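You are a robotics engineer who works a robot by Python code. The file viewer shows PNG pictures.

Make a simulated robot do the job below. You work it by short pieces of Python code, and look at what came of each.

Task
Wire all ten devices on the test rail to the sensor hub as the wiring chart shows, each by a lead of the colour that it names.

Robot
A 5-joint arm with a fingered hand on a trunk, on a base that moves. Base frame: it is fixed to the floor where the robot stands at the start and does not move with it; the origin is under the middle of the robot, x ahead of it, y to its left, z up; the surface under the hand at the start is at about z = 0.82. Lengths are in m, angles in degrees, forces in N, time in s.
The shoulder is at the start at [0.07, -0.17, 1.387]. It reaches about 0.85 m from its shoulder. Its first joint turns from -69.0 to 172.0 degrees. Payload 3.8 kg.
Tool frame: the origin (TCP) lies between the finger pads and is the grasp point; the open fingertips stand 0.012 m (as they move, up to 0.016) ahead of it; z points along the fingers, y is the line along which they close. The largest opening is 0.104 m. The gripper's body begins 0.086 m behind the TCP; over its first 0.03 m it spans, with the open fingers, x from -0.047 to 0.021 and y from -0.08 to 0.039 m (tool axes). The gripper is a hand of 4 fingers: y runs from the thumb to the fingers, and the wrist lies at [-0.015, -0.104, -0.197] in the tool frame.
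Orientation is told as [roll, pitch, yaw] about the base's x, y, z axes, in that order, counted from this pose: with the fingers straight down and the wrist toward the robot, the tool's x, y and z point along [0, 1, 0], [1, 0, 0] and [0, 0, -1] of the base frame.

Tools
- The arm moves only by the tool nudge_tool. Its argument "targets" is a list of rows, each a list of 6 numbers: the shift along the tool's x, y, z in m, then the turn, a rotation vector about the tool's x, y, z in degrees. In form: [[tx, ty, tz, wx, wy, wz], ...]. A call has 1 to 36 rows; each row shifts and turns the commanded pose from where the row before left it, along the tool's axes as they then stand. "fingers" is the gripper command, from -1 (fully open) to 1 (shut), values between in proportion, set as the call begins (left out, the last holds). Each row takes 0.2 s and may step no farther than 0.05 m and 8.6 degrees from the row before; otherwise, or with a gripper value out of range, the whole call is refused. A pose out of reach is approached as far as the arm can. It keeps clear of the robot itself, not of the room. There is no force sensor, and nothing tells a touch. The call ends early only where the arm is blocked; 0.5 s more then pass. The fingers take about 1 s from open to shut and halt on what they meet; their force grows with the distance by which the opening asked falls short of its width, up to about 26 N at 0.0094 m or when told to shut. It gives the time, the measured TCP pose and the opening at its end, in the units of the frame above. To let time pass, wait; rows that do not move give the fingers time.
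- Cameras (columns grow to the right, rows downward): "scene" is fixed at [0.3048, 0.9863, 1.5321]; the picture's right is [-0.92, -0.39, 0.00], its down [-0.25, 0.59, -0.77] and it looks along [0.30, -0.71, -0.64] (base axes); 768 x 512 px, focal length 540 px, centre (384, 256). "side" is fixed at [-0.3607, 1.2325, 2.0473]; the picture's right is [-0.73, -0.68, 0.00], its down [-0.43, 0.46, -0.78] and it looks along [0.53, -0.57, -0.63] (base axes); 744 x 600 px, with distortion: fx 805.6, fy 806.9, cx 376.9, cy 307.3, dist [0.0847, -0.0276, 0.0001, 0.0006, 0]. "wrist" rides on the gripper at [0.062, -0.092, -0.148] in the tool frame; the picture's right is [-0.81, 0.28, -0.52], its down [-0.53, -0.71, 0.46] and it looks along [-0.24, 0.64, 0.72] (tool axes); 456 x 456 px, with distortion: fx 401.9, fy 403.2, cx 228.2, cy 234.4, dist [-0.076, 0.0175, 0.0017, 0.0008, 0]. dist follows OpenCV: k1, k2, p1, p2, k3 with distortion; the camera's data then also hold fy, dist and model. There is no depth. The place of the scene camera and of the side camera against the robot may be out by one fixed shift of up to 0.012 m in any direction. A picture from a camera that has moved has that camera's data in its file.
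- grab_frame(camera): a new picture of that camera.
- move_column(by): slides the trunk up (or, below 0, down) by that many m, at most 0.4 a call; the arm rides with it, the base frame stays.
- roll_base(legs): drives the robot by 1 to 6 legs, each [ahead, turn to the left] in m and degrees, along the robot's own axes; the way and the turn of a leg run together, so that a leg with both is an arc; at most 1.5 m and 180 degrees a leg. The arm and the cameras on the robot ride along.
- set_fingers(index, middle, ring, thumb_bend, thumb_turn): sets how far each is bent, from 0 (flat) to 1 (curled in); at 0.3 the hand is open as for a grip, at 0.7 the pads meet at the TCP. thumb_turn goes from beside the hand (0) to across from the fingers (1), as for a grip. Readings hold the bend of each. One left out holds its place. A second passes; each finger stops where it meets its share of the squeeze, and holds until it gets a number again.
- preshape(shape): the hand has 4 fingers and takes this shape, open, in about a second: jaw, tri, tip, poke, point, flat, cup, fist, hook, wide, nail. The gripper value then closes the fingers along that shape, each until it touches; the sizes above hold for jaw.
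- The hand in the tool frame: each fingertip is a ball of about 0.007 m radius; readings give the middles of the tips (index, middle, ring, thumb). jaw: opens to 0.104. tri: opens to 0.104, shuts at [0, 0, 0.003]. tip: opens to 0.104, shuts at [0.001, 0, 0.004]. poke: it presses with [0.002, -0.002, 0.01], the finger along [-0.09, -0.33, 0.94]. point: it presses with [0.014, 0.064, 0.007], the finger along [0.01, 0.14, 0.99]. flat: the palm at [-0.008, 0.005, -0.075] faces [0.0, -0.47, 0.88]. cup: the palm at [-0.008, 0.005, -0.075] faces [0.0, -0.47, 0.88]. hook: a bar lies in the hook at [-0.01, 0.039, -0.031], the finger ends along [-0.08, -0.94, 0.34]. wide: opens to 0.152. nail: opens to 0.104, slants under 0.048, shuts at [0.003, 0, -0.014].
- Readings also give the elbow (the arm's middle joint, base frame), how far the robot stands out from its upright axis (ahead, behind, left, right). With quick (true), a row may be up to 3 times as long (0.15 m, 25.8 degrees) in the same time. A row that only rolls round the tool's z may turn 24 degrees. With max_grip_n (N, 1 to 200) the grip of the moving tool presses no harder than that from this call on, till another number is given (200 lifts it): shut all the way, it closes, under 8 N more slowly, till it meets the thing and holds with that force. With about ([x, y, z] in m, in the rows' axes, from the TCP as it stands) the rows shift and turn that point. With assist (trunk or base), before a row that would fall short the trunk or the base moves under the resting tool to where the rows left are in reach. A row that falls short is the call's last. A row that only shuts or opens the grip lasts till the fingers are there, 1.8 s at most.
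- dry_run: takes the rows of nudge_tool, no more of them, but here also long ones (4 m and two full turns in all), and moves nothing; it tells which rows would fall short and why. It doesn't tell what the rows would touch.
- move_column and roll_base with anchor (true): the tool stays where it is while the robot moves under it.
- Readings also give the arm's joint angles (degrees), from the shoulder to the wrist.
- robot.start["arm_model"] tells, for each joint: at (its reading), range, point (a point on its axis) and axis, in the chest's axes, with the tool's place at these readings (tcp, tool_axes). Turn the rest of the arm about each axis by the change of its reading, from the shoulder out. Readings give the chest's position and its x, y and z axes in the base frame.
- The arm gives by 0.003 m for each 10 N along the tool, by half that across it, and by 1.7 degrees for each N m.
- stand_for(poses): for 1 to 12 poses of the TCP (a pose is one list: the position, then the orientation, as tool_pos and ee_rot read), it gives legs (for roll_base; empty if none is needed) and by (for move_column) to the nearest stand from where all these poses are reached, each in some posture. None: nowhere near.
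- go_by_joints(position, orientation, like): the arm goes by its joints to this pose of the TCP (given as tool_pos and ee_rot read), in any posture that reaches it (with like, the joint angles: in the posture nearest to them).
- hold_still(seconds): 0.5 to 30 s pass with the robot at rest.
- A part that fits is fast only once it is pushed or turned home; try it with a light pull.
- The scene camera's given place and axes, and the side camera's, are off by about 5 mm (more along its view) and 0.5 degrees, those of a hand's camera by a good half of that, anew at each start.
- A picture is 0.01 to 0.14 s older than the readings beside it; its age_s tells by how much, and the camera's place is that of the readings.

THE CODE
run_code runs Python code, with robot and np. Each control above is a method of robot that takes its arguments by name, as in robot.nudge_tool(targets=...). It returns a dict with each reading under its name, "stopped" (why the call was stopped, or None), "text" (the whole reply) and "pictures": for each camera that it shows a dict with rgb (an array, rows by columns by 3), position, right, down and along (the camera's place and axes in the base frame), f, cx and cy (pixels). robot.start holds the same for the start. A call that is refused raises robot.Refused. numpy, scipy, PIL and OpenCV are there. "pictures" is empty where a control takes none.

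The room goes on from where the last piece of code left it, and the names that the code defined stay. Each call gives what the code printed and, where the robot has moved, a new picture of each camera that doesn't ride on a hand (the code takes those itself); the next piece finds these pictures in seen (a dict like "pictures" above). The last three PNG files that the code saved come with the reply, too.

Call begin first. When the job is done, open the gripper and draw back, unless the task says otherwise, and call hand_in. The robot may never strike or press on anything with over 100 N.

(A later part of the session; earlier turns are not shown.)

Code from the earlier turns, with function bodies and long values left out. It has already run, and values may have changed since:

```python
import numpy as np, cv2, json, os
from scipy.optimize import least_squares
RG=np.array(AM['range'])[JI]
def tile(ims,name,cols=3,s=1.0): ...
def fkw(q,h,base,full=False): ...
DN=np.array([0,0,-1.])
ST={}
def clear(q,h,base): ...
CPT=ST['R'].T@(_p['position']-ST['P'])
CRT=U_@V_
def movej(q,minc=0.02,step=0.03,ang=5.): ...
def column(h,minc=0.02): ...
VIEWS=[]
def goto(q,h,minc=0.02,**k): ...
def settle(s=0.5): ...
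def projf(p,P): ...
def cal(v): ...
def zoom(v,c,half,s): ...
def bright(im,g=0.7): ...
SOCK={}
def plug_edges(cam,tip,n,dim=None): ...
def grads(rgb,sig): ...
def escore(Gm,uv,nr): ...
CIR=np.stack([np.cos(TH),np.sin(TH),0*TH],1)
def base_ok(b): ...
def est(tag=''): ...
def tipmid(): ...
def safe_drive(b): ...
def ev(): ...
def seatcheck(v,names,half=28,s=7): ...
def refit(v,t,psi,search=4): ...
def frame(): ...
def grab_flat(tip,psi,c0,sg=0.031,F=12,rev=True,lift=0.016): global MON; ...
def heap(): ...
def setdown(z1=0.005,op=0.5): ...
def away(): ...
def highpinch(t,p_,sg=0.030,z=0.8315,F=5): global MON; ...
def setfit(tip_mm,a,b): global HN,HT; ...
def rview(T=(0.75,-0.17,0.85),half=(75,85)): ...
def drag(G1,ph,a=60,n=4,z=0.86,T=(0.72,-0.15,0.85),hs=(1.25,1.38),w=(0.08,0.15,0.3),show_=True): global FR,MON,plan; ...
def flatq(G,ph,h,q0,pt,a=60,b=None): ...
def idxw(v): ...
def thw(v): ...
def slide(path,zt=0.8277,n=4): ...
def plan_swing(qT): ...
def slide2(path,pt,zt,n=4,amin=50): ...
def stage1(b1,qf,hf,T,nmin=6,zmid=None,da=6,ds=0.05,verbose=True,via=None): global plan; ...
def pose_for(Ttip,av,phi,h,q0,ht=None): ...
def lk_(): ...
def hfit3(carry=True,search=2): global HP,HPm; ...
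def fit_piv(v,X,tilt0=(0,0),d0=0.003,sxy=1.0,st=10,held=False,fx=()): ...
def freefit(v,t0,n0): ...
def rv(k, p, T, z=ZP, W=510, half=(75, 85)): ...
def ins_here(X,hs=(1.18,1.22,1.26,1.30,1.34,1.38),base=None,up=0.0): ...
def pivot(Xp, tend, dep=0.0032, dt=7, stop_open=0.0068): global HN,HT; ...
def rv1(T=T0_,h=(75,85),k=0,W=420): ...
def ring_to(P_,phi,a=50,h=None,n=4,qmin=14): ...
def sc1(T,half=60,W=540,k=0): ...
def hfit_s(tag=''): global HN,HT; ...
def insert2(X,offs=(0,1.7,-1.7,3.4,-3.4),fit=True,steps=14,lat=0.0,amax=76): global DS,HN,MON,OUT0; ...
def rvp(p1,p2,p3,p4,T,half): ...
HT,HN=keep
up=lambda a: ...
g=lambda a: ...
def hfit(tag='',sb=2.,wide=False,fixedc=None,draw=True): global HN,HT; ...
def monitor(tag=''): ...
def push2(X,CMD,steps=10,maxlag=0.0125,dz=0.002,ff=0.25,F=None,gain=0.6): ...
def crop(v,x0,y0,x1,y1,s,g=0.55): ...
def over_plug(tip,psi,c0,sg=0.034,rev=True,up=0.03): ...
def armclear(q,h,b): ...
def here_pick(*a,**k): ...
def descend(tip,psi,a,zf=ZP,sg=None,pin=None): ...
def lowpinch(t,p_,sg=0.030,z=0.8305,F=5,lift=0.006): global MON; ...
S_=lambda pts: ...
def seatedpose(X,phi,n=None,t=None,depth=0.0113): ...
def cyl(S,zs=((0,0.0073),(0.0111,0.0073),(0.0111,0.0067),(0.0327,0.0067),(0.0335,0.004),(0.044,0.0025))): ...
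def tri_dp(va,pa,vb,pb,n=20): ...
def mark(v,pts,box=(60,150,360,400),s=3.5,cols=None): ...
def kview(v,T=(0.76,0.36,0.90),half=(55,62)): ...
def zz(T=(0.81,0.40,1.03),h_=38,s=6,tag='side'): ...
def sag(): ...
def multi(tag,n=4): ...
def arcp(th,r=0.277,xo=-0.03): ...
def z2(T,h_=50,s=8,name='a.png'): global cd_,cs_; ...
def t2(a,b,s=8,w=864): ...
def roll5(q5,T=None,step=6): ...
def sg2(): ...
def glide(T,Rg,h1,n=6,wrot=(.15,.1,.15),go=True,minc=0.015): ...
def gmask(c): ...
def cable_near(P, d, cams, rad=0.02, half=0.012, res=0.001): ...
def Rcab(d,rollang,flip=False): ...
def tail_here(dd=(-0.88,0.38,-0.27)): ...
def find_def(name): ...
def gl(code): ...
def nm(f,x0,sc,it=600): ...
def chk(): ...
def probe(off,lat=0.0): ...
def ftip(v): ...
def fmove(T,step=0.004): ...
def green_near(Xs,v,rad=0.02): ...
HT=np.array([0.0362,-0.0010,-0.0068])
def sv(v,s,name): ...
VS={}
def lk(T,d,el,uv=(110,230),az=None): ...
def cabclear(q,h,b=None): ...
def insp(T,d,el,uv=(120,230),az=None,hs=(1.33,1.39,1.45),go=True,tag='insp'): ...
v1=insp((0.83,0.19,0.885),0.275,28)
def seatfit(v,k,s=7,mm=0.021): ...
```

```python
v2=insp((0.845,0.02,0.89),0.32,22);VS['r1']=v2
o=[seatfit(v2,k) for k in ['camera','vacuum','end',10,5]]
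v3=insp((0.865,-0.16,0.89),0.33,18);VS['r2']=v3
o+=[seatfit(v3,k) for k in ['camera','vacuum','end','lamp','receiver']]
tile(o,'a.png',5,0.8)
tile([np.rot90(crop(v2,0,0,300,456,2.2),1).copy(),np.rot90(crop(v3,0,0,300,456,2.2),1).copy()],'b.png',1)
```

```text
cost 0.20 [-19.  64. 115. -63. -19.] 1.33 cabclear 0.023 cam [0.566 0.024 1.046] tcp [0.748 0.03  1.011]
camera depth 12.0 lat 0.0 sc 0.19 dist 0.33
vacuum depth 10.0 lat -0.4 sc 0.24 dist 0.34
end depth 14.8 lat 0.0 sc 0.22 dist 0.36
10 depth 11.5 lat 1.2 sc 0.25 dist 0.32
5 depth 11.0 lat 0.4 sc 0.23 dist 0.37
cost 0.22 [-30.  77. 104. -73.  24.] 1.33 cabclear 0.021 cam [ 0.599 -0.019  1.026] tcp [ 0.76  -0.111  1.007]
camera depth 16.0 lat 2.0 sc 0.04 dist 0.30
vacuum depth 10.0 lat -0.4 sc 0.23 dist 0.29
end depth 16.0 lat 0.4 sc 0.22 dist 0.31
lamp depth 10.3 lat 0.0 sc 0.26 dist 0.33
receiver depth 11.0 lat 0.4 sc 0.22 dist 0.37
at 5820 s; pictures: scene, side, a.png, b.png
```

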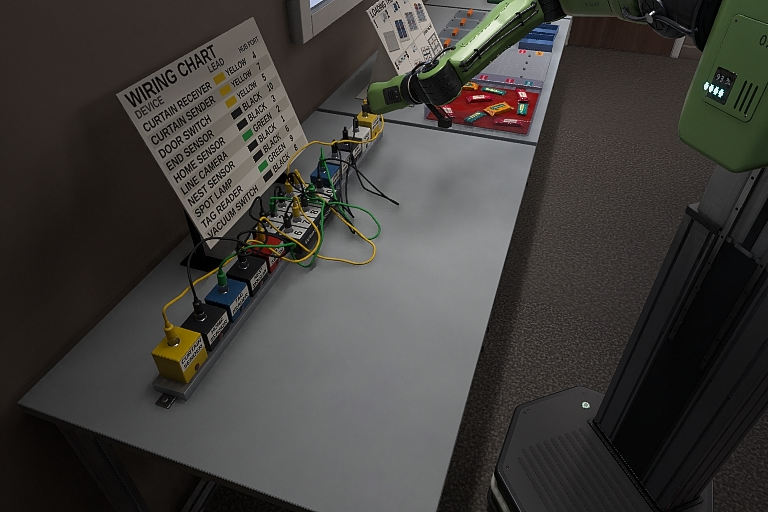

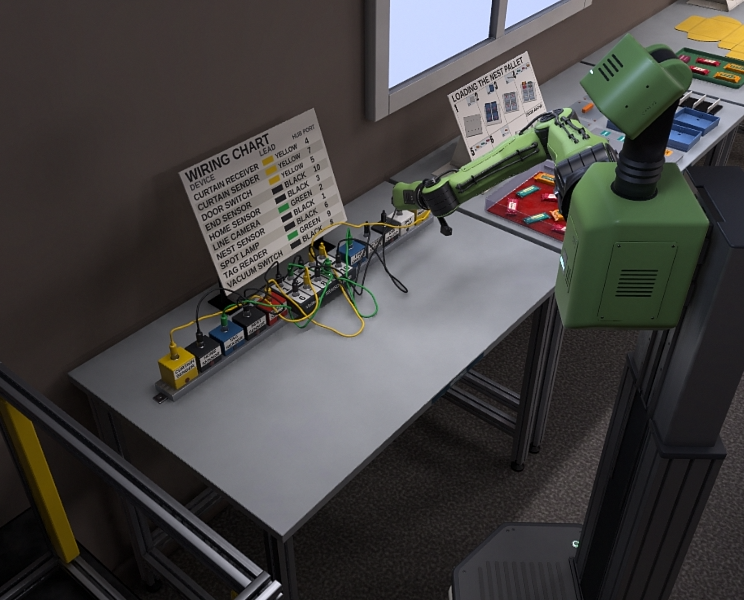

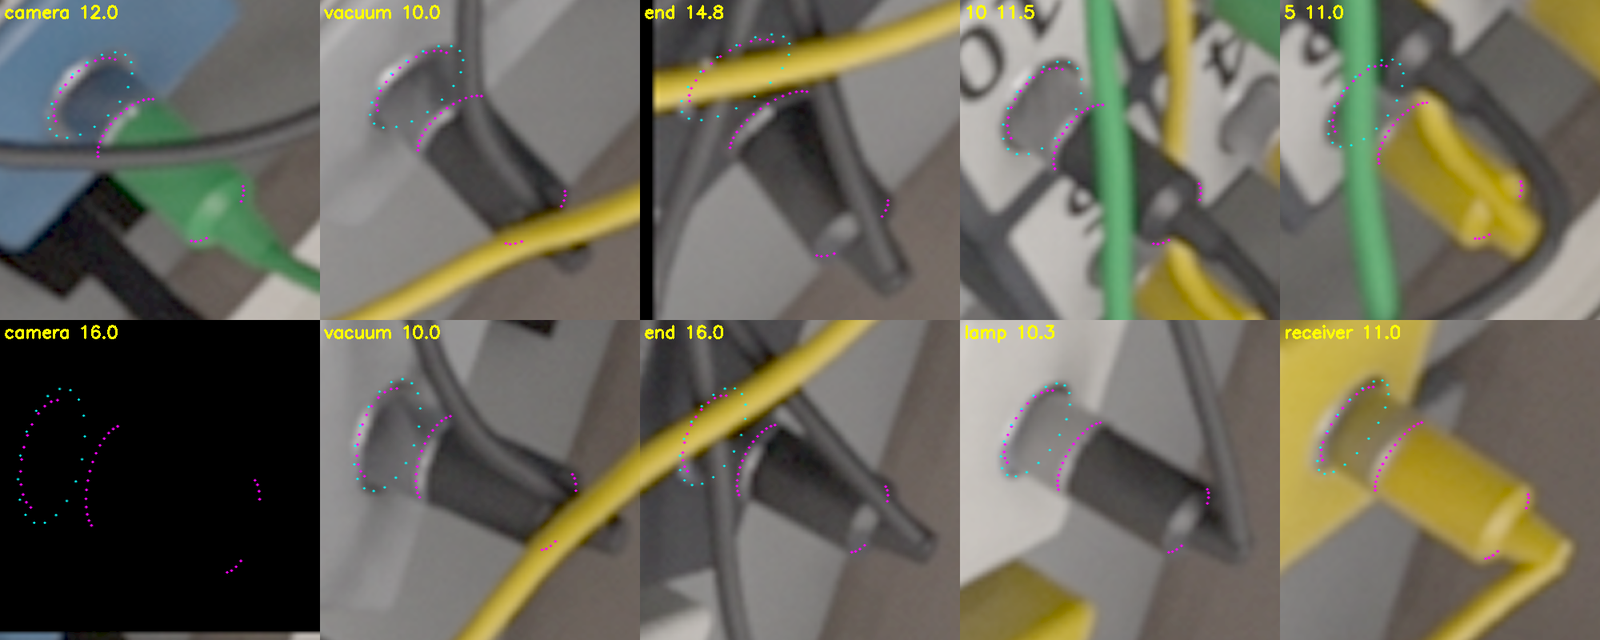

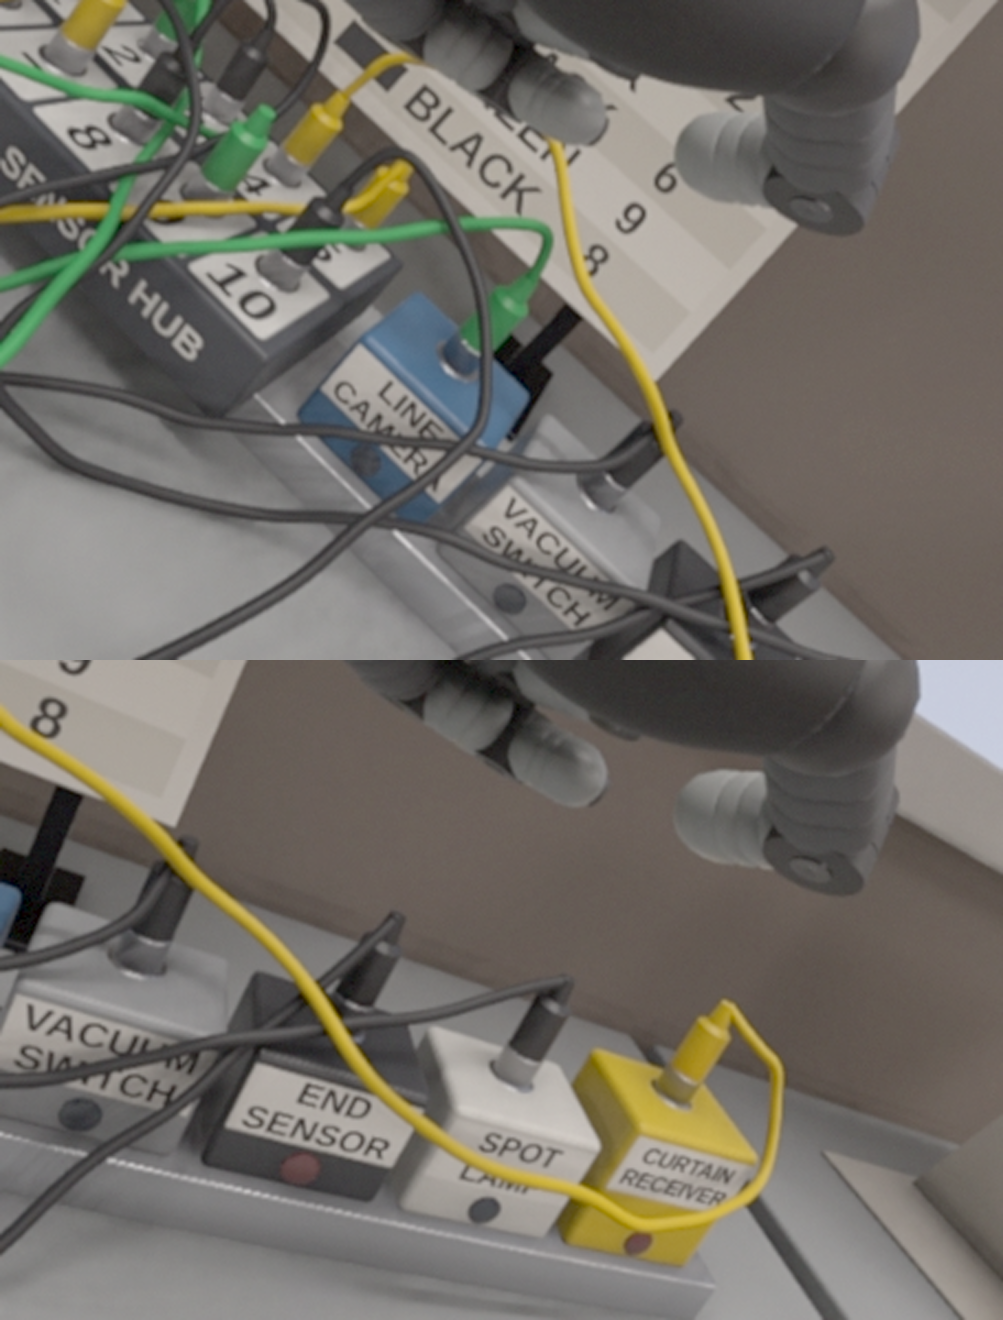

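```python
def insp2(T,C,uv=(120,230),hs=(1.22,1.27,1.33,1.39),go=True,tag='insp'):
    # camera at C looking at T
    T=np.array(T,float);C=np.array(C,float);out=[];b=ST['base']
    dc=np.array([(uv[0]-228.2)/402,(uv[1]-234.4)/403,1]);dc/=np.linalg.norm(dc);dt=CRT@dc
    for hh in hs:
        def f(q):
            P,R=fkw(q,hh,b);c=P+R@CPT;d=T-c;d/=np.linalg.norm(d)
            return np.r_[(c-C)*np.array([30,15,100]),(R@dt-d)*20,200*max(0,0.055-clear(q,hh,b)),200*max(0,0.005-cabclear(q,hh))]
        lo=RG[:,0]+8;hi=RG[:,1]-8;lo[2]=25;lo[1]=10
        for q0 in [ST['q'],[10,30,90,-45,-35],[-25,60,110,-30,-10]]:
            s=least_squares(f,np.clip(q0,lo+1,hi-1),bounds=(lo,hi),max_nfev=40,x_scale=20.);out.append((s.cost+0.002*np.abs(s.x-ST['q']).sum(),s.x,hh))
    out.sort(key=lambda o:o[0]);c,q,hh=out[0];P,R=fkw(q,hh,b);cc=cabclear(q,hh);print('cost %.2f'%c,np.round(q),hh,'cabclear %.3f clear %.3f'%(cc,clear(q,hh,b)),'cam',np.round(P+R@CPT,3),'tcp',np.round(P,3))
    if not go: return
    hm=max(hh,ST['h']);pc=min(cabclear(ST['q']+(q-ST['q'])*s,hm) for s in np.linspace(0,1,12));assert pc>-0.012 and cc>-0.012,(pc,cc)
    if hh>ST['h']: column(hh)
    r=movej(q,0.03);assert not r['stopped']
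    if hh<ST['h']-0.004: column(hh)
    settle();return est(tag)
insp2((0.86,-0.08,0.895),(0.50,-0.1,0.95),go=False)
insp2((0.86,-0.08,0.895),(0.55,-0.2,0.95),go=False)
insp2((0.83,0.19,0.885),(0.50,0.1,0.94),go=False)
insp2((0.83,0.19,0.885),(0.55,0.0,0.95),go=False)
```

```text
cost 2.09 [ -58.  113.  128. -100.   43.] 1.22 cabclear 0.005 clear 0.103 cam [0.518 0.017 0.954] tcp [ 0.698 -0.022  0.98 ]
cost 5.66 [-14.  58.  25.  70. -25.] 1.39 cabclear 0.001 clear 0.108 cam [ 0.635 -0.286  0.96 ] tcp [ 0.776 -0.168  0.983]
cost 7.07 [-10.  54. 125. -52. -39.] 1.22 cabclear 0.002 clear 0.111 cam [0.555 0.087 0.967] tcp [0.723 0.168 0.966]
cost 2.47 [-20.  46.  89.   8. -59.] 1.39 cabclear 0.003 clear 0.105 cam [ 0.604 -0.012  0.956] tcp [0.729 0.125 0.97 ]
at 5820 s; pictures: none, as the robot has not moved
```

```python
v4=insp2((0.855,-0.04,0.895),(0.60,-0.2,0.965),hs=(1.39,1.44));VS['r3']=v4
o=[seatfit(v4,k) for k in ['camera','vacuum','end',10,5]]
v5=insp2((0.83,0.19,0.885),(0.55,0.0,0.95),hs=(1.39,));VS['hub2']=v5
o+=[seatfit(v5,k) for k in [1,2,3,4,5,6,7,8,9,10]]
tile(o,'a.png',5,0.8)
tile([np.rot90(crop(v4,0,0,260,456,2.6),1).copy(),np.rot90(crop(v5,0,0,260,456,2.6),1).copy()],'b.png',1)
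```

```text
cost 0.96 [-13.  53.  25.  66. -21.] 1.44 cabclear 0.005 clear 0.116 cam [ 0.604 -0.254  0.965] tcp [ 0.757 -0.15   0.984]
camera depth 9.5 lat -1.6 sc 0.20 dist 0.39
vacuum depth 9.5 lat -1.6 sc 0.23 dist 0.34
end depth 9.3 lat -0.8 sc 0.18 dist 0.31
10 depth 10.8 lat 0.0 sc 0.23 dist 0.43
5 depth 10.3 lat -0.4 sc 0.21 dist 0.46
cost 2.40 [-20.  46.  89.   8. -59.] 1.39 cabclear 0.003 clear 0.105 cam [ 0.604 -0.012  0.956] tcp [0.729 0.125 0.97 ]
Traceback (most recent call last):
  File "code665", line 3, in <module>
    v5=insp2((0.83,0.19,0.885),(0.55,0.0,0.95),hs=(1.39,));VS['hub2']=v5
  File "code664", line 14, in insp2
    hm=max(hh,ST['h']);pc=min(cabclear(ST['q']+(q-ST['q'])*s,hm) for s in np.linspace(0,1,12));assert pc>-0.012 and cc>-0.012,(pc,cc)
                                                                                                      ^^^^^^^^^^^^^^^^^^^^^^^
AssertionError: (-0.012813134572974061, 0.003151213512770812)
at 5826 s; pictures: scene, side
```

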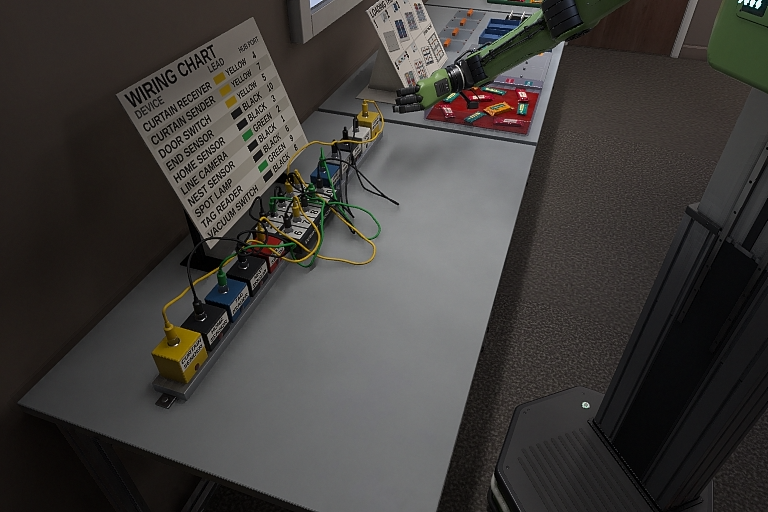

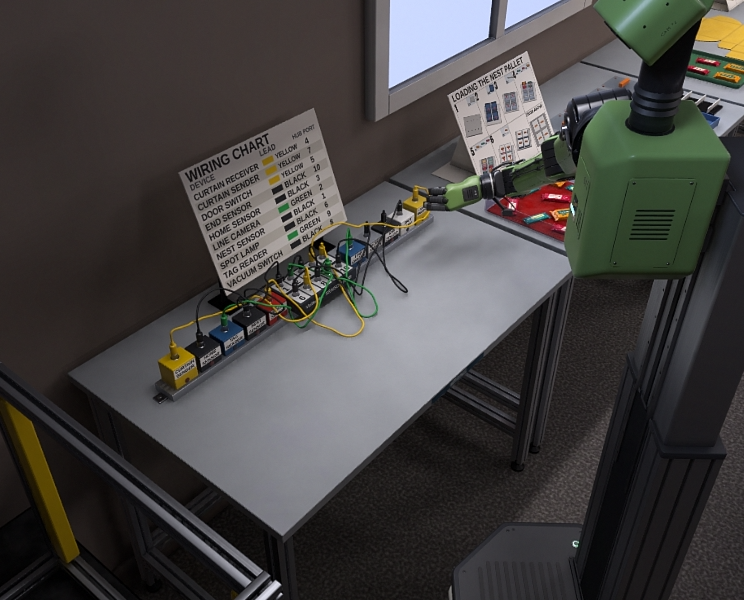

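```python
o=[seatfit(v4,k) for k in ['camera','vacuum','end','lamp',10]]
column(1.48)
v5=insp2((0.83,0.19,0.885),(0.55,0.0,0.95),hs=(1.39,));VS['hub2']=v5
o+=[seatfit(v5,k) for k in [1,2,3,4,5,6,7,8,9,10]]
tile(o,'a.png',5,0.8)
tile([np.rot90(crop(v4,0,0,260,456,2.6),1).copy(),np.rot90(crop(v5,0,0,260,456,2.6),1).copy()],'b.png',1)
```

```text
camera depth 9.5 lat -1.6 sc 0.20 dist 0.39
vacuum depth 9.5 lat -1.6 sc 0.23 dist 0.34
end depth 9.3 lat -0.8 sc 0.18 dist 0.31
lamp depth 9.5 lat -2.0 sc 0.22 dist 0.28
10 depth 10.8 lat 0.0 sc 0.23 dist 0.43
cost 2.43 [-20.  46.  89.   8. -58.] 1.39 cabclear 0.003 clear 0.105 cam [ 0.605 -0.012  0.956] tcp [0.729 0.125 0.97 ]
1 depth 15.0 lat 0.0 sc 0.14 dist 0.39
2 depth 12.3 lat -0.8 sc 0.15 dist 0.36
3 depth 9.0 lat 2.0 sc 0.14 dist 0.34
4 depth 10.3 lat 0.4 sc 0.20 dist 0.32
5 depth 10.0 lat -0.4 sc 0.17 dist 0.31
6 depth 10.5 lat 0.0 sc 0.20 dist 0.35
7 depth 10.3 lat 0.8 sc 0.22 dist 0.32
8 depth 10.5 lat 0.4 sc 0.20 dist 0.30
9 depth 10.5 lat 0.0 sc 0.22 dist 0.28
10 depth 10.5 lat 0.0 sc 0.24 dist 0.26
at 5832 s; pictures: scene, side, a.png, b.png
```

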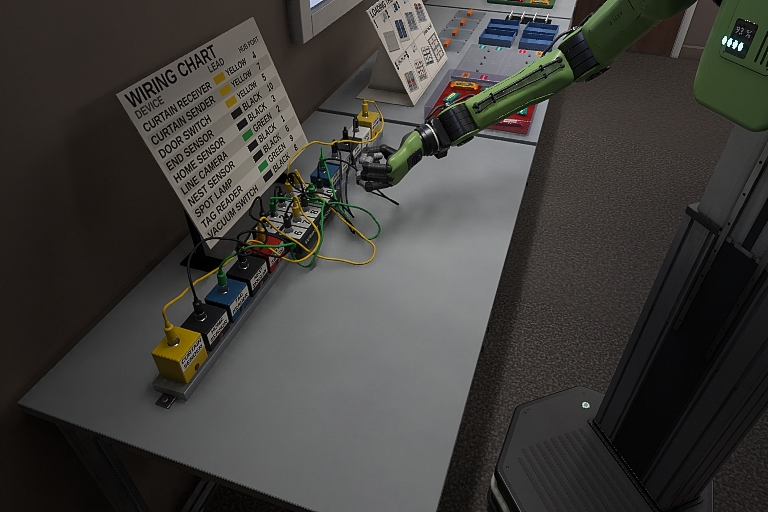

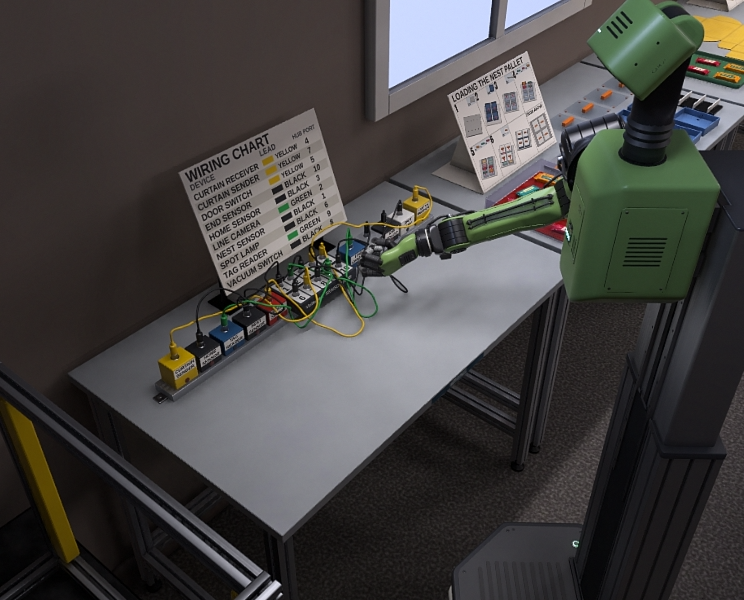

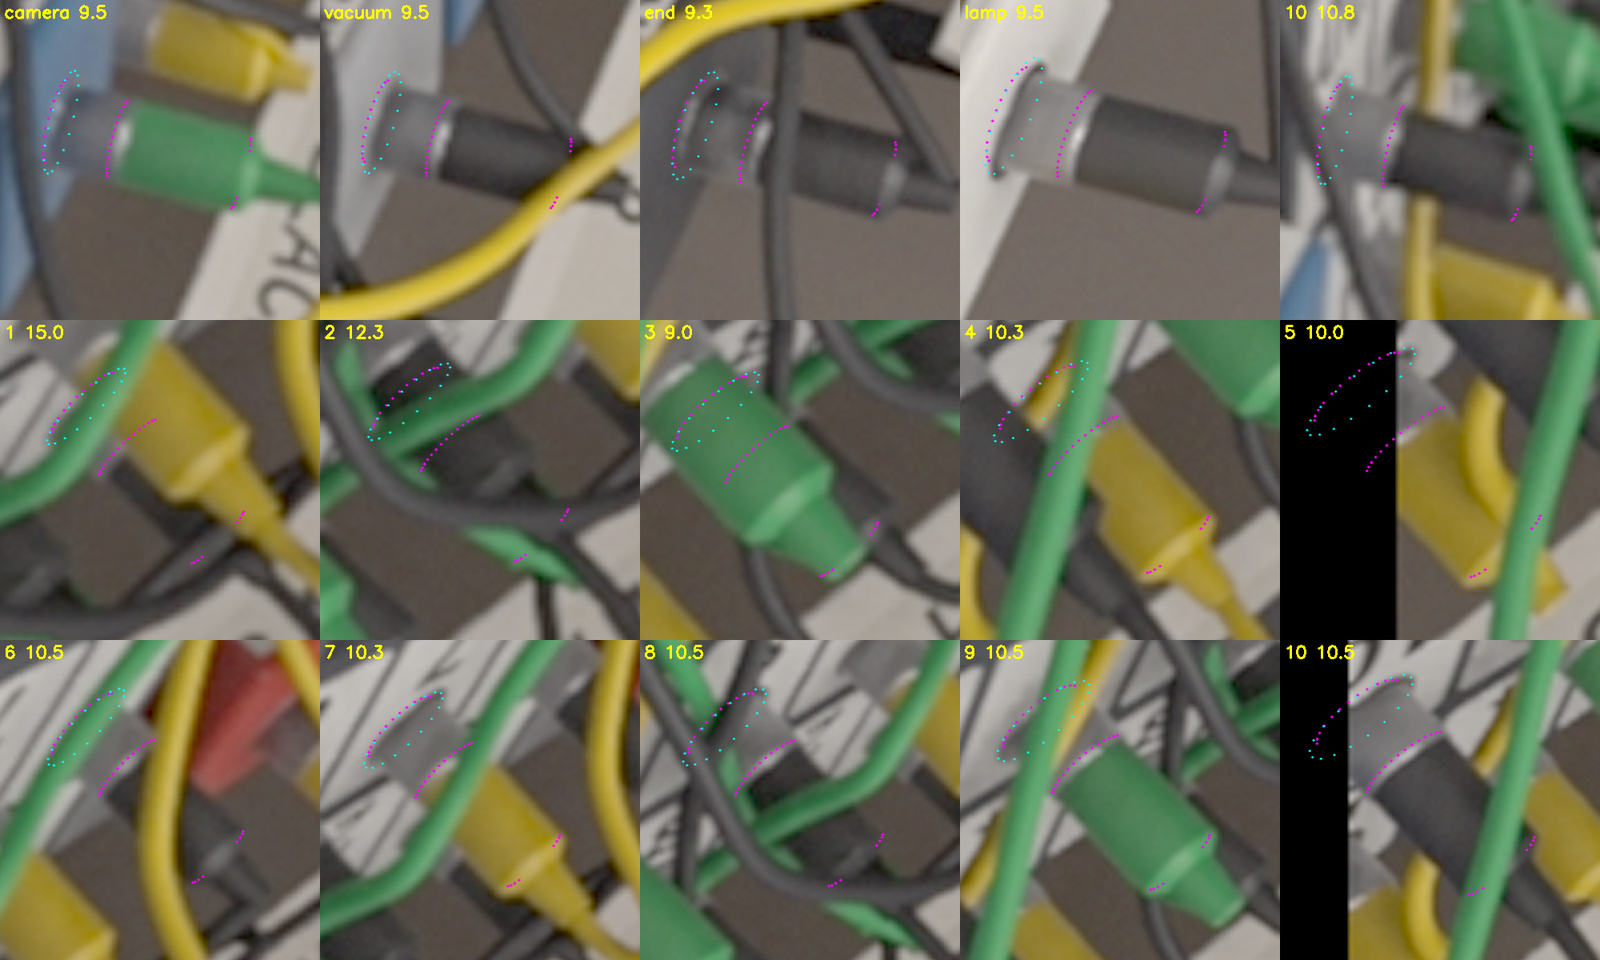

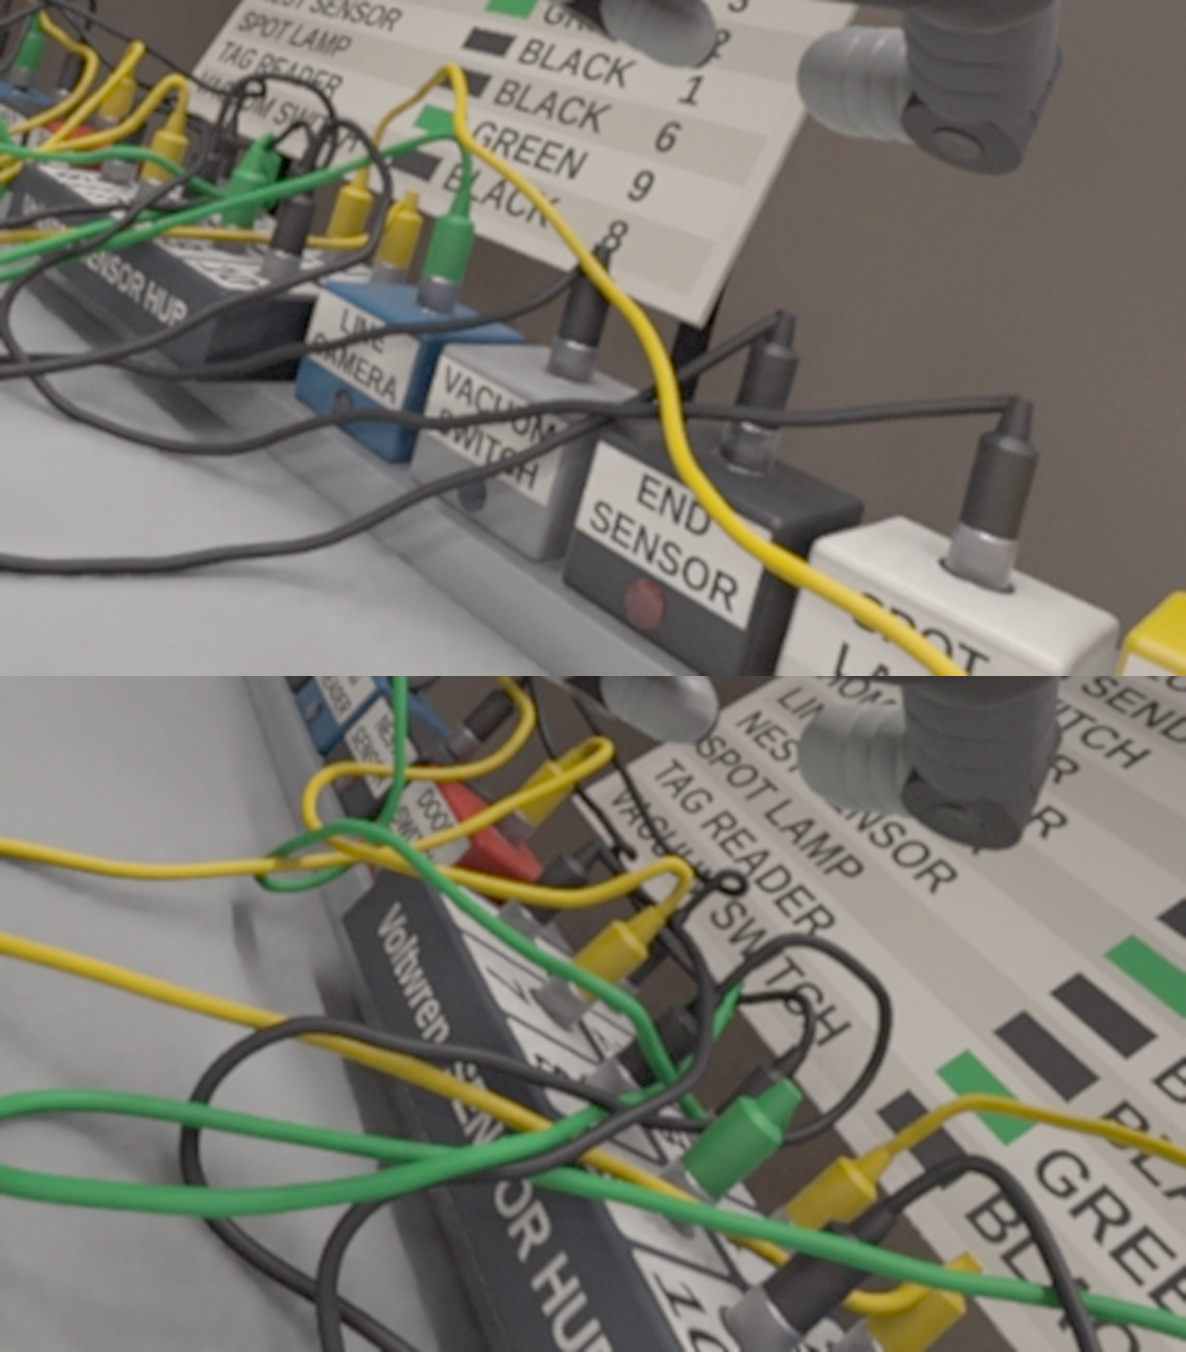

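```python
tile([seatfit(v2,k) for k in [2,3,4,8,9]],'a.png',5,0.8)
X=SOCK['tag'];print(HT,HN,tipmid())
for bb in [ST['base'],(0.07,0.3,40),(0.07,0.35,40),(0.07,0.4,40),(0.1,0.35,45),(0.07,0.3,50),(0.12,0.25,55)]:
    print(np.round(bb,2),base_ok(bb),end=' ');ins_here(X,(1.26,),bb)
```

```text
2 depth 11.8 lat 1.2 sc 0.18 dist 0.40
3 depth 11.5 lat -0.4 sc 0.19 dist 0.39
4 depth 10.8 lat 1.6 sc 0.22 dist 0.38
8 depth 11.5 lat 1.6 sc 0.22 dist 0.35
9 depth 11.3 lat 0.8 sc 0.21 dist 0.33
[ 0.0345 -0.0043  0.0039] [ 0.8734 -0.0786  0.4806] [ 0.0024 -0.0004 -0.0147]
[ 0.06  0.13 42.68] True h 1.26 [ 41.   7.  53. -24. -62.] phi -3 res 0.0 cond [0.63 0.07] arm clear 0.135
[ 0.07  0.3  40.  ] True h 1.26 [ 23.  18.  81. -36. -50.] phi -13 res 0.0 cond [0.4  0.08] arm clear 0.085
[ 0.07  0.35 40.  ] True h 1.26 [ 18.  24.  86. -37. -44.] phi -16 res 0.0 cond [0.39 0.09] arm clear 0.084
[ 0.07  0.4  40.  ] True h 1.26 [ 13.  31.  89. -37. -36.] phi -19 res 0.0 cond [0.39 0.1 ] arm clear 0.092
[ 0.1   0.35 45.  ] True h 1.26 [  7.  33.  96. -38. -33.] phi -13 res 0.0 cond [0.39 0.1 ] arm clear 0.092
[ 0.07  0.3  50.  ] True h 1.26 [ 12.  34.  87. -36. -32.] phi -12 res 0.0 cond [0.41 0.1 ] arm clear 0.103
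[ 0.12  0.25 55.  ] True h 1.26 [  5.  37.  96. -37. -28.] phi -4 res 0.0 cond [0.41 0.12] arm clear 0.104
at 5832 s; pictures: a.png
```

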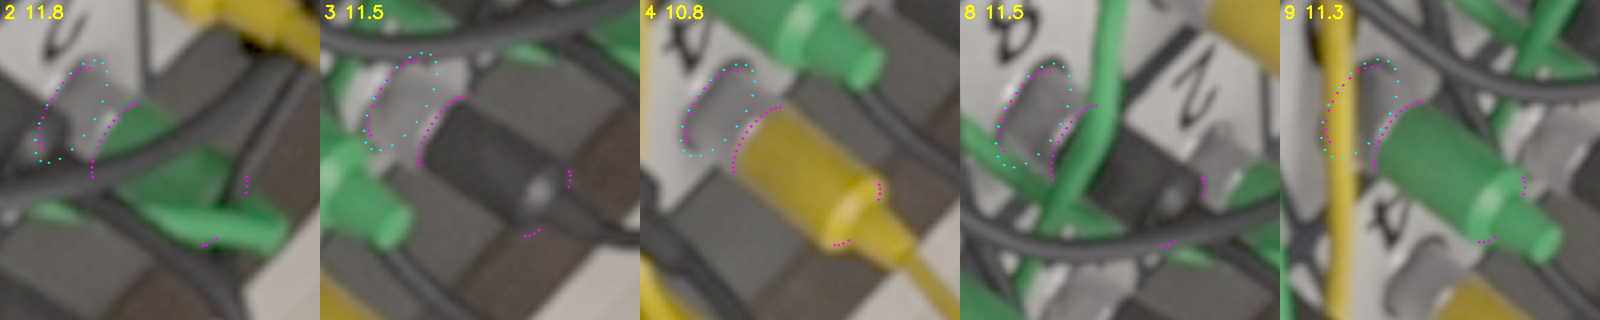

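```python
column(1.48);goto([-40,70,115,-15,-20],1.48,0.03)
safe_drive(np.array([0.08,0.34,45.]));print(ST['base'])
v6=insp2(X+[0,0,0.02],(0.55,0.43,0.99),hs=(1.27,1.33,1.39));VS['l1']=v6
tile([seatfit(v6,k) for k in ['sender','home','tag','nest','door']],'a.png',5,0.8)
cv2.imwrite('b.png',cv2.cvtColor(np.rot90(crop(v6,0,0,320,456,3.0),1).copy(),cv2.COLOR_RGB2BGR))
z2(X+[0,-0.01,0.04],50,7,'c.png')
```

```text
[ 0.0772  0.3424 45.9724]
cost 1.53 [ -3.  46. 116. -52. -27.] 1.27 cabclear 0.006 clear 0.100 cam [0.586 0.364 0.994] tcp [0.763 0.421 0.987]
sender depth 10.3 lat 0.0 sc 0.23 dist 0.34
home depth 9.8 lat -0.4 sc 0.19 dist 0.31
tag depth 6.8 lat -0.8 sc 0.19 dist 0.28
nest depth 8.0 lat -1.2 sc 0.20 dist 0.27
door depth 10.0 lat -1.6 sc 0.12 dist 0.27
org [172.0901 218.9368] [176.0474 263.1224]
at 5847 s; pictures: scene, side, a.png, b.png, c.png
```

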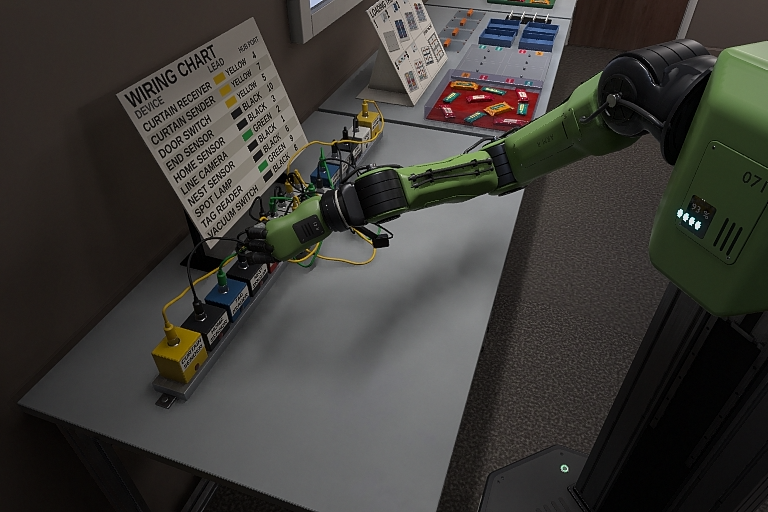

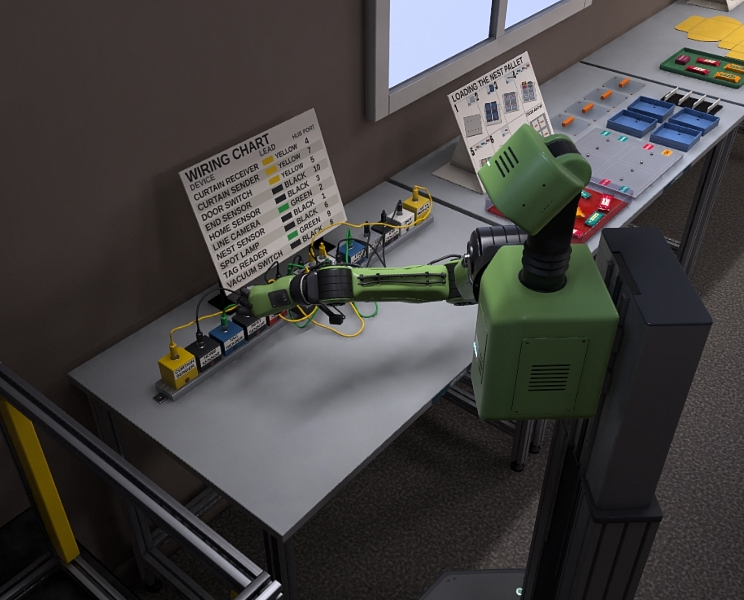

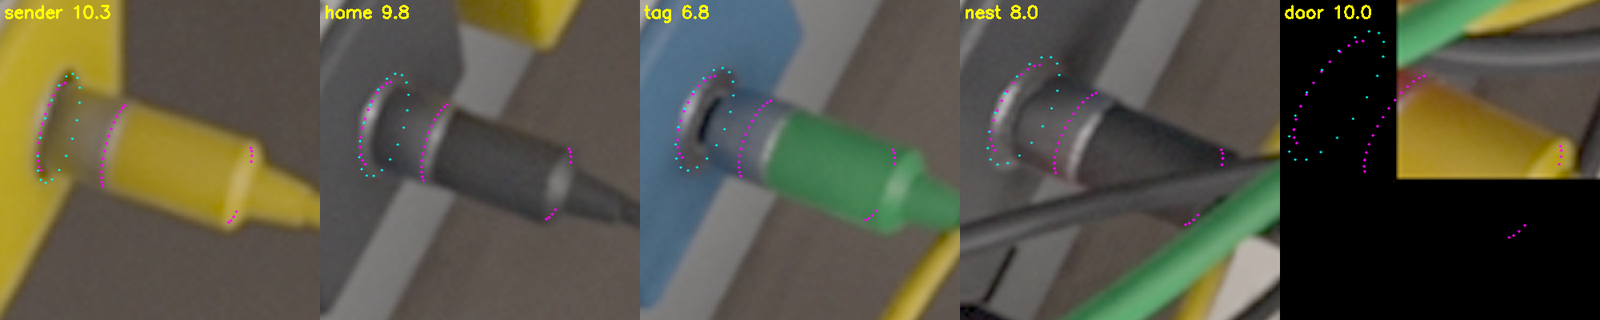

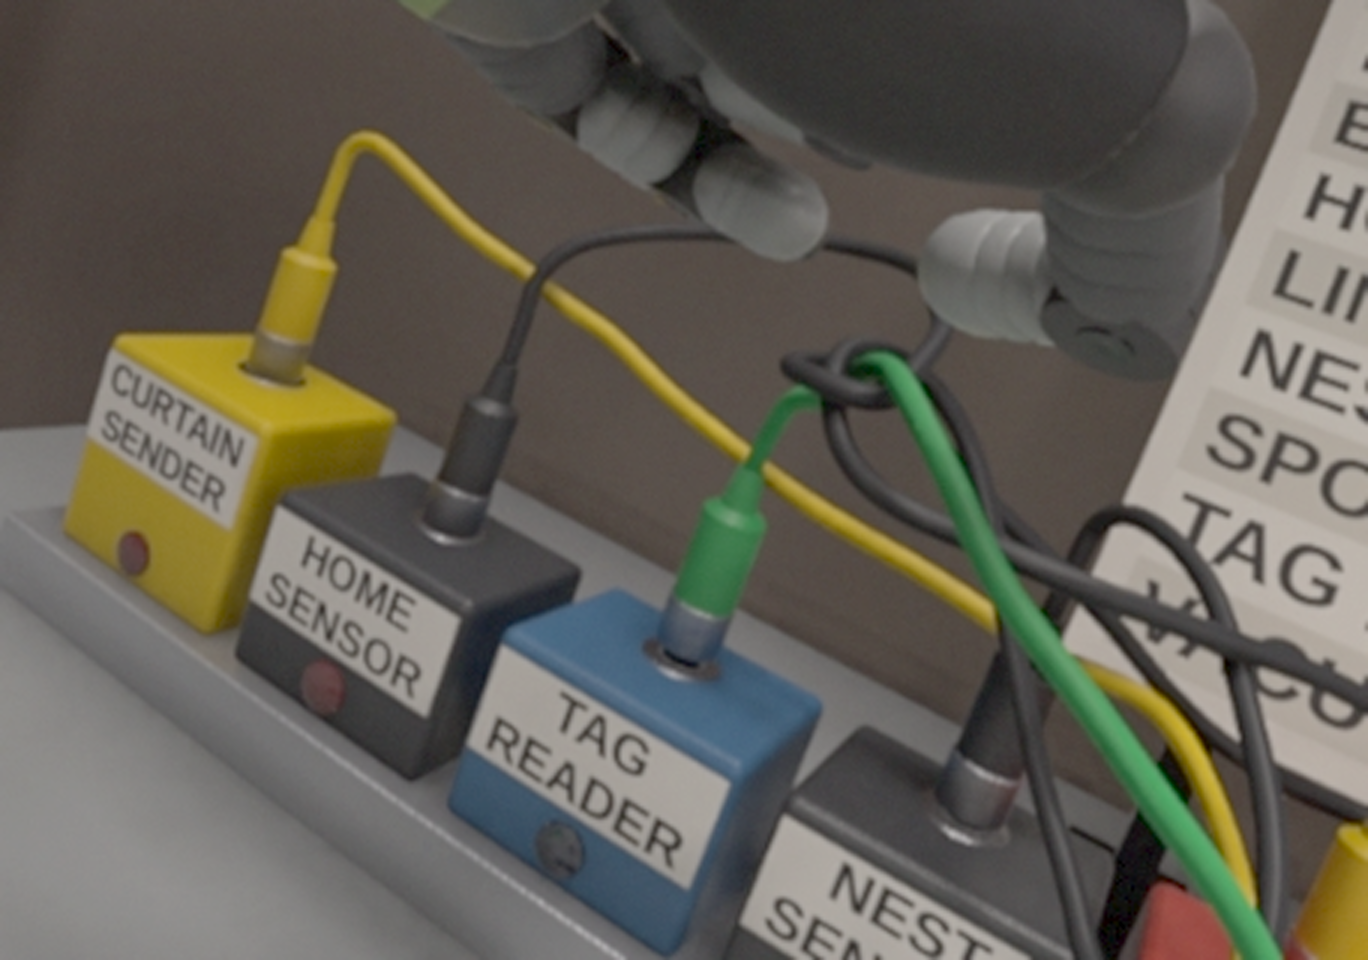

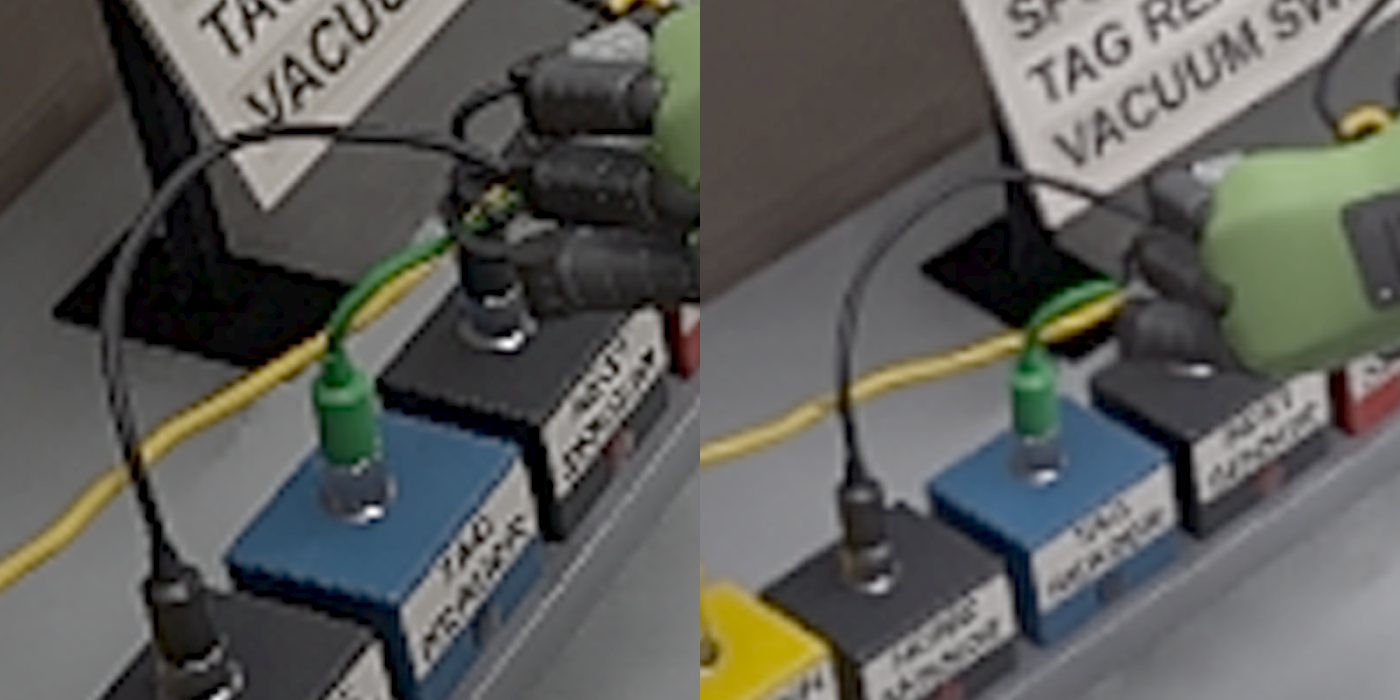

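```python
column(1.36)
v7=insp2(SOCK['nest']+[0,0.02,0.02],(0.50,0.50,0.96),hs=(1.22,1.27,1.33),go=False)
v7=insp2(SOCK['nest']+[0,0.0,0.02],(0.58,0.22,0.955),hs=(1.33,1.39,1.44),go=False)
v7=insp2(SOCK['nest']+[0,0.0,0.02],(0.52,0.30,0.955),hs=(1.27,1.33,1.39),go=False)
```

```text
cost 9.68 [ -7.  56. 125. -61. -25.] 1.22 cabclear 0.003 clear 0.097 cam [0.57  0.336 0.984] tcp [0.747 0.392 0.979]
cost 2.12 [-18.  45.  72.  27. -49.] 1.44 cabclear 0.004 clear 0.100 cam [0.635 0.184 0.957] tcp [0.757 0.321 0.982]
cost 10.80 [-20.  49.  90.   6. -54.] 1.39 cabclear 0.000 clear 0.095 cam [0.635 0.225 0.97 ] tcp [0.755 0.366 0.981]
at 5849 s; pictures: scene, side
```

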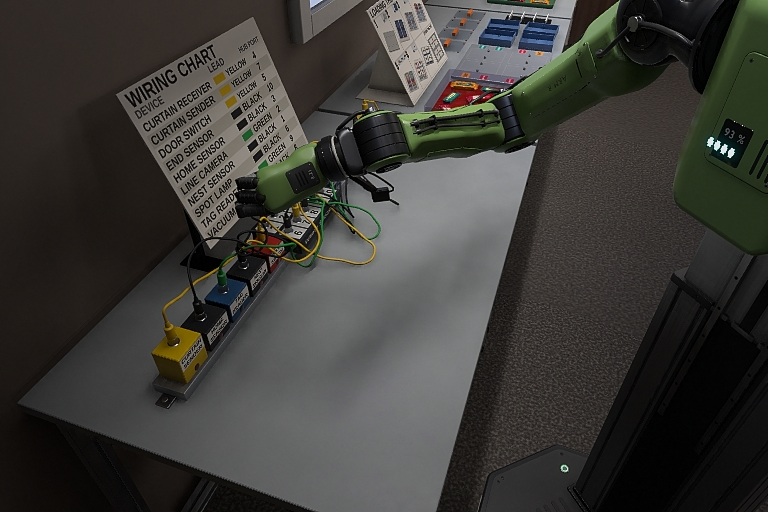

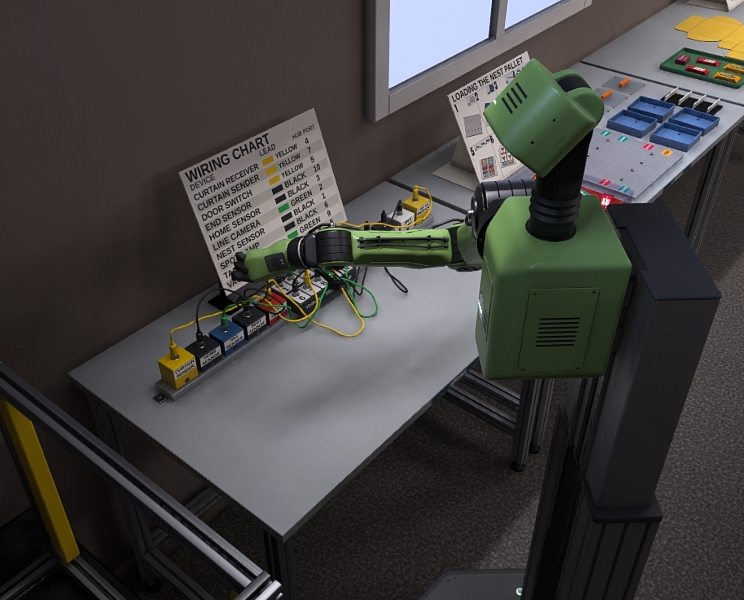

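```python
print(len(VIEWS))
cand=[]
for i in range(len(VIEWS)-45,len(VIEWS)):
    w=cal(VIEWS[i]);p=projf(w,SOCK['nest']+[0,0,0.01])[0];d=SOCK['nest']-w['position']
    if 10<p[0]<440 and 10<p[1]<440: cand.append(i);print(i,w.get('tag'),np.round(w['position'],3),np.round(p),'el %.0f'%np.degrees(np.arctan2(-d[2],np.hypot(d[0],d[1]))))
```

```text
2015
1970 3 [0.608 0.195 1.028] [136.  89.] el 26
1971 2 [0.623 0.204 1.027] [125.  78.] el 27
1972 1 [0.635 0.212 1.023] [123.  68.] el 27
1973 0 [0.65  0.218 1.017] [120.  55.] el 28
1974  [0.65  0.218 1.017] [120.  55.] el 28
1975 there [0.65  0.218 1.017] [120.  55.] el 28
1976 low [0.651 0.218 0.995] [152.  57.] el 24
1977 low [0.65  0.218 0.973] [187.  62.] el 20
1978 low [0.649 0.218 0.953] [220.  65.] el 15
1979  [0.649 0.218 0.953] [220.  65.] el 15
1980 al [0.652 0.216 0.939] [240.  69.] el 12
1981 al [0.652 0.216 0.939] [240.  69.] el 12
1982  [0.652 0.216 0.939] [240.  69.] el 12
1983 al2 [0.652 0.209 0.923] [241.  76.] el 8
1984  [0.652 0.209 0.923] [241.  76.] el 8
1985  [0.655 0.21  0.918] [248.  76.] el 7
1986 in [0.653 0.209 0.914] [252.  79.] el 7
1987 up [0.653 0.208 0.918] [248.  76.] el 7
1988  [0.653 0.208 0.918] [248.  76.] el 7
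1989  [0.653 0.207 0.92 ] [244.  75.] el 8
1990 in [0.652 0.207 0.912] [257.  82.] el 6
1991 push [0.652 0.207 0.911] [258.  84.] el 6
1992 push [0.651 0.208 0.91 ] [258.  85.] el 6
1993 push [0.651 0.207 0.909] [259.  84.] el 5
1994 push [0.651 0.206 0.907] [261.  84.] el 5
1995 push [0.652 0.207 0.906] [263.  85.] el 5
1996 push [0.652 0.205 0.904] [264.  84.] el 4
1997 push [0.652 0.204 0.904] [265.  83.] el 4
1998 push [0.653 0.205 0.901] [270.  84.] el 4
1999 push [0.652 0.205 0.901] [270.  85.] el 4
2000 unloaded [0.652 0.206 0.902] [271.  85.] el 4
2001 pull [0.652 0.206 0.905] [269.  85.] el 4
2002 released [0.653 0.207 0.904] [271.  85.] el 4
2003  [0.653 0.207 0.904] [271.  85.] el 4
2004  [0.647 0.208 0.908] [263.  94.] el 5
2005  [0.631 0.213 0.916] [249. 122.] el 7
2006  [0.611 0.218 0.929] [229. 151.] el 9
2007  [0.589 0.222 0.939] [220. 182.] el 10
2008  [0.561 0.224 0.955] [200. 211.] el 12
2009 insp [0.595 0.134 1.016] [256.  22.] el 21
2012 insp [ 0.607 -0.253  0.965] [222.  25.] el 7
2013 insp [ 0.608 -0.011  0.957] [235. 179.] el 9
2014 insp [0.588 0.363 0.996] [ 60. 328.] el 25
at 5849 s; pictures: none, as the robot has not moved
```

```python
o=[]
for i in (1976,1986,2002,2005,2006):
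    w=cal(VIEWS[i]);o+=[np.rot90(x,1).copy() for x in seatcheck(w,['nest'],half=24,s=8)]
for i in (1976,1986,2002,2005,2006):
    w=cal(VIEWS[i]);o+=[np.rot90(x,1).copy() for x in seatcheck(w,['door' if i in (1976,1986,2002) else 'tag'],half=24,s=8)]
tile(o,'a.png',5,0.83)
for i in (1976,1986,2002,2005,2006):
    w=cal(VIEWS[i]);print(i)
    for k in ('door','nest','tag'): seatfit(w,k)
```

```text
1976
door depth 9.5 lat -1.2 sc 0.17 dist 0.24
nest depth 7.3 lat -0.4 sc 0.21 dist 0.27
tag depth 16.0 lat 2.0 sc 0.04 dist 0.32
1986
door depth 11.3 lat -0.8 sc 0.19 dist 0.22
nest depth 8.3 lat 0.0 sc 0.17 dist 0.26
tag depth 6.3 lat -0.4 sc 0.11 dist 0.31
2002
door depth 11.3 lat -1.2 sc 0.15 dist 0.22
nest depth 8.0 lat -0.4 sc 0.16 dist 0.26
tag depth 6.3 lat -1.2 sc 0.13 dist 0.31
2005
door depth 10.5 lat -0.8 sc 0.17 dist 0.23
nest depth 7.3 lat -0.8 sc 0.17 dist 0.27
tag depth 5.8 lat -1.6 sc 0.15 dist 0.32
2006
door depth 11.3 lat -0.8 sc 0.19 dist 0.25
nest depth 8.0 lat -0.4 sc 0.17 dist 0.28
tag depth 6.0 lat -1.2 sc 0.16 dist 0.33
at 5849 s; pictures: a.png
```

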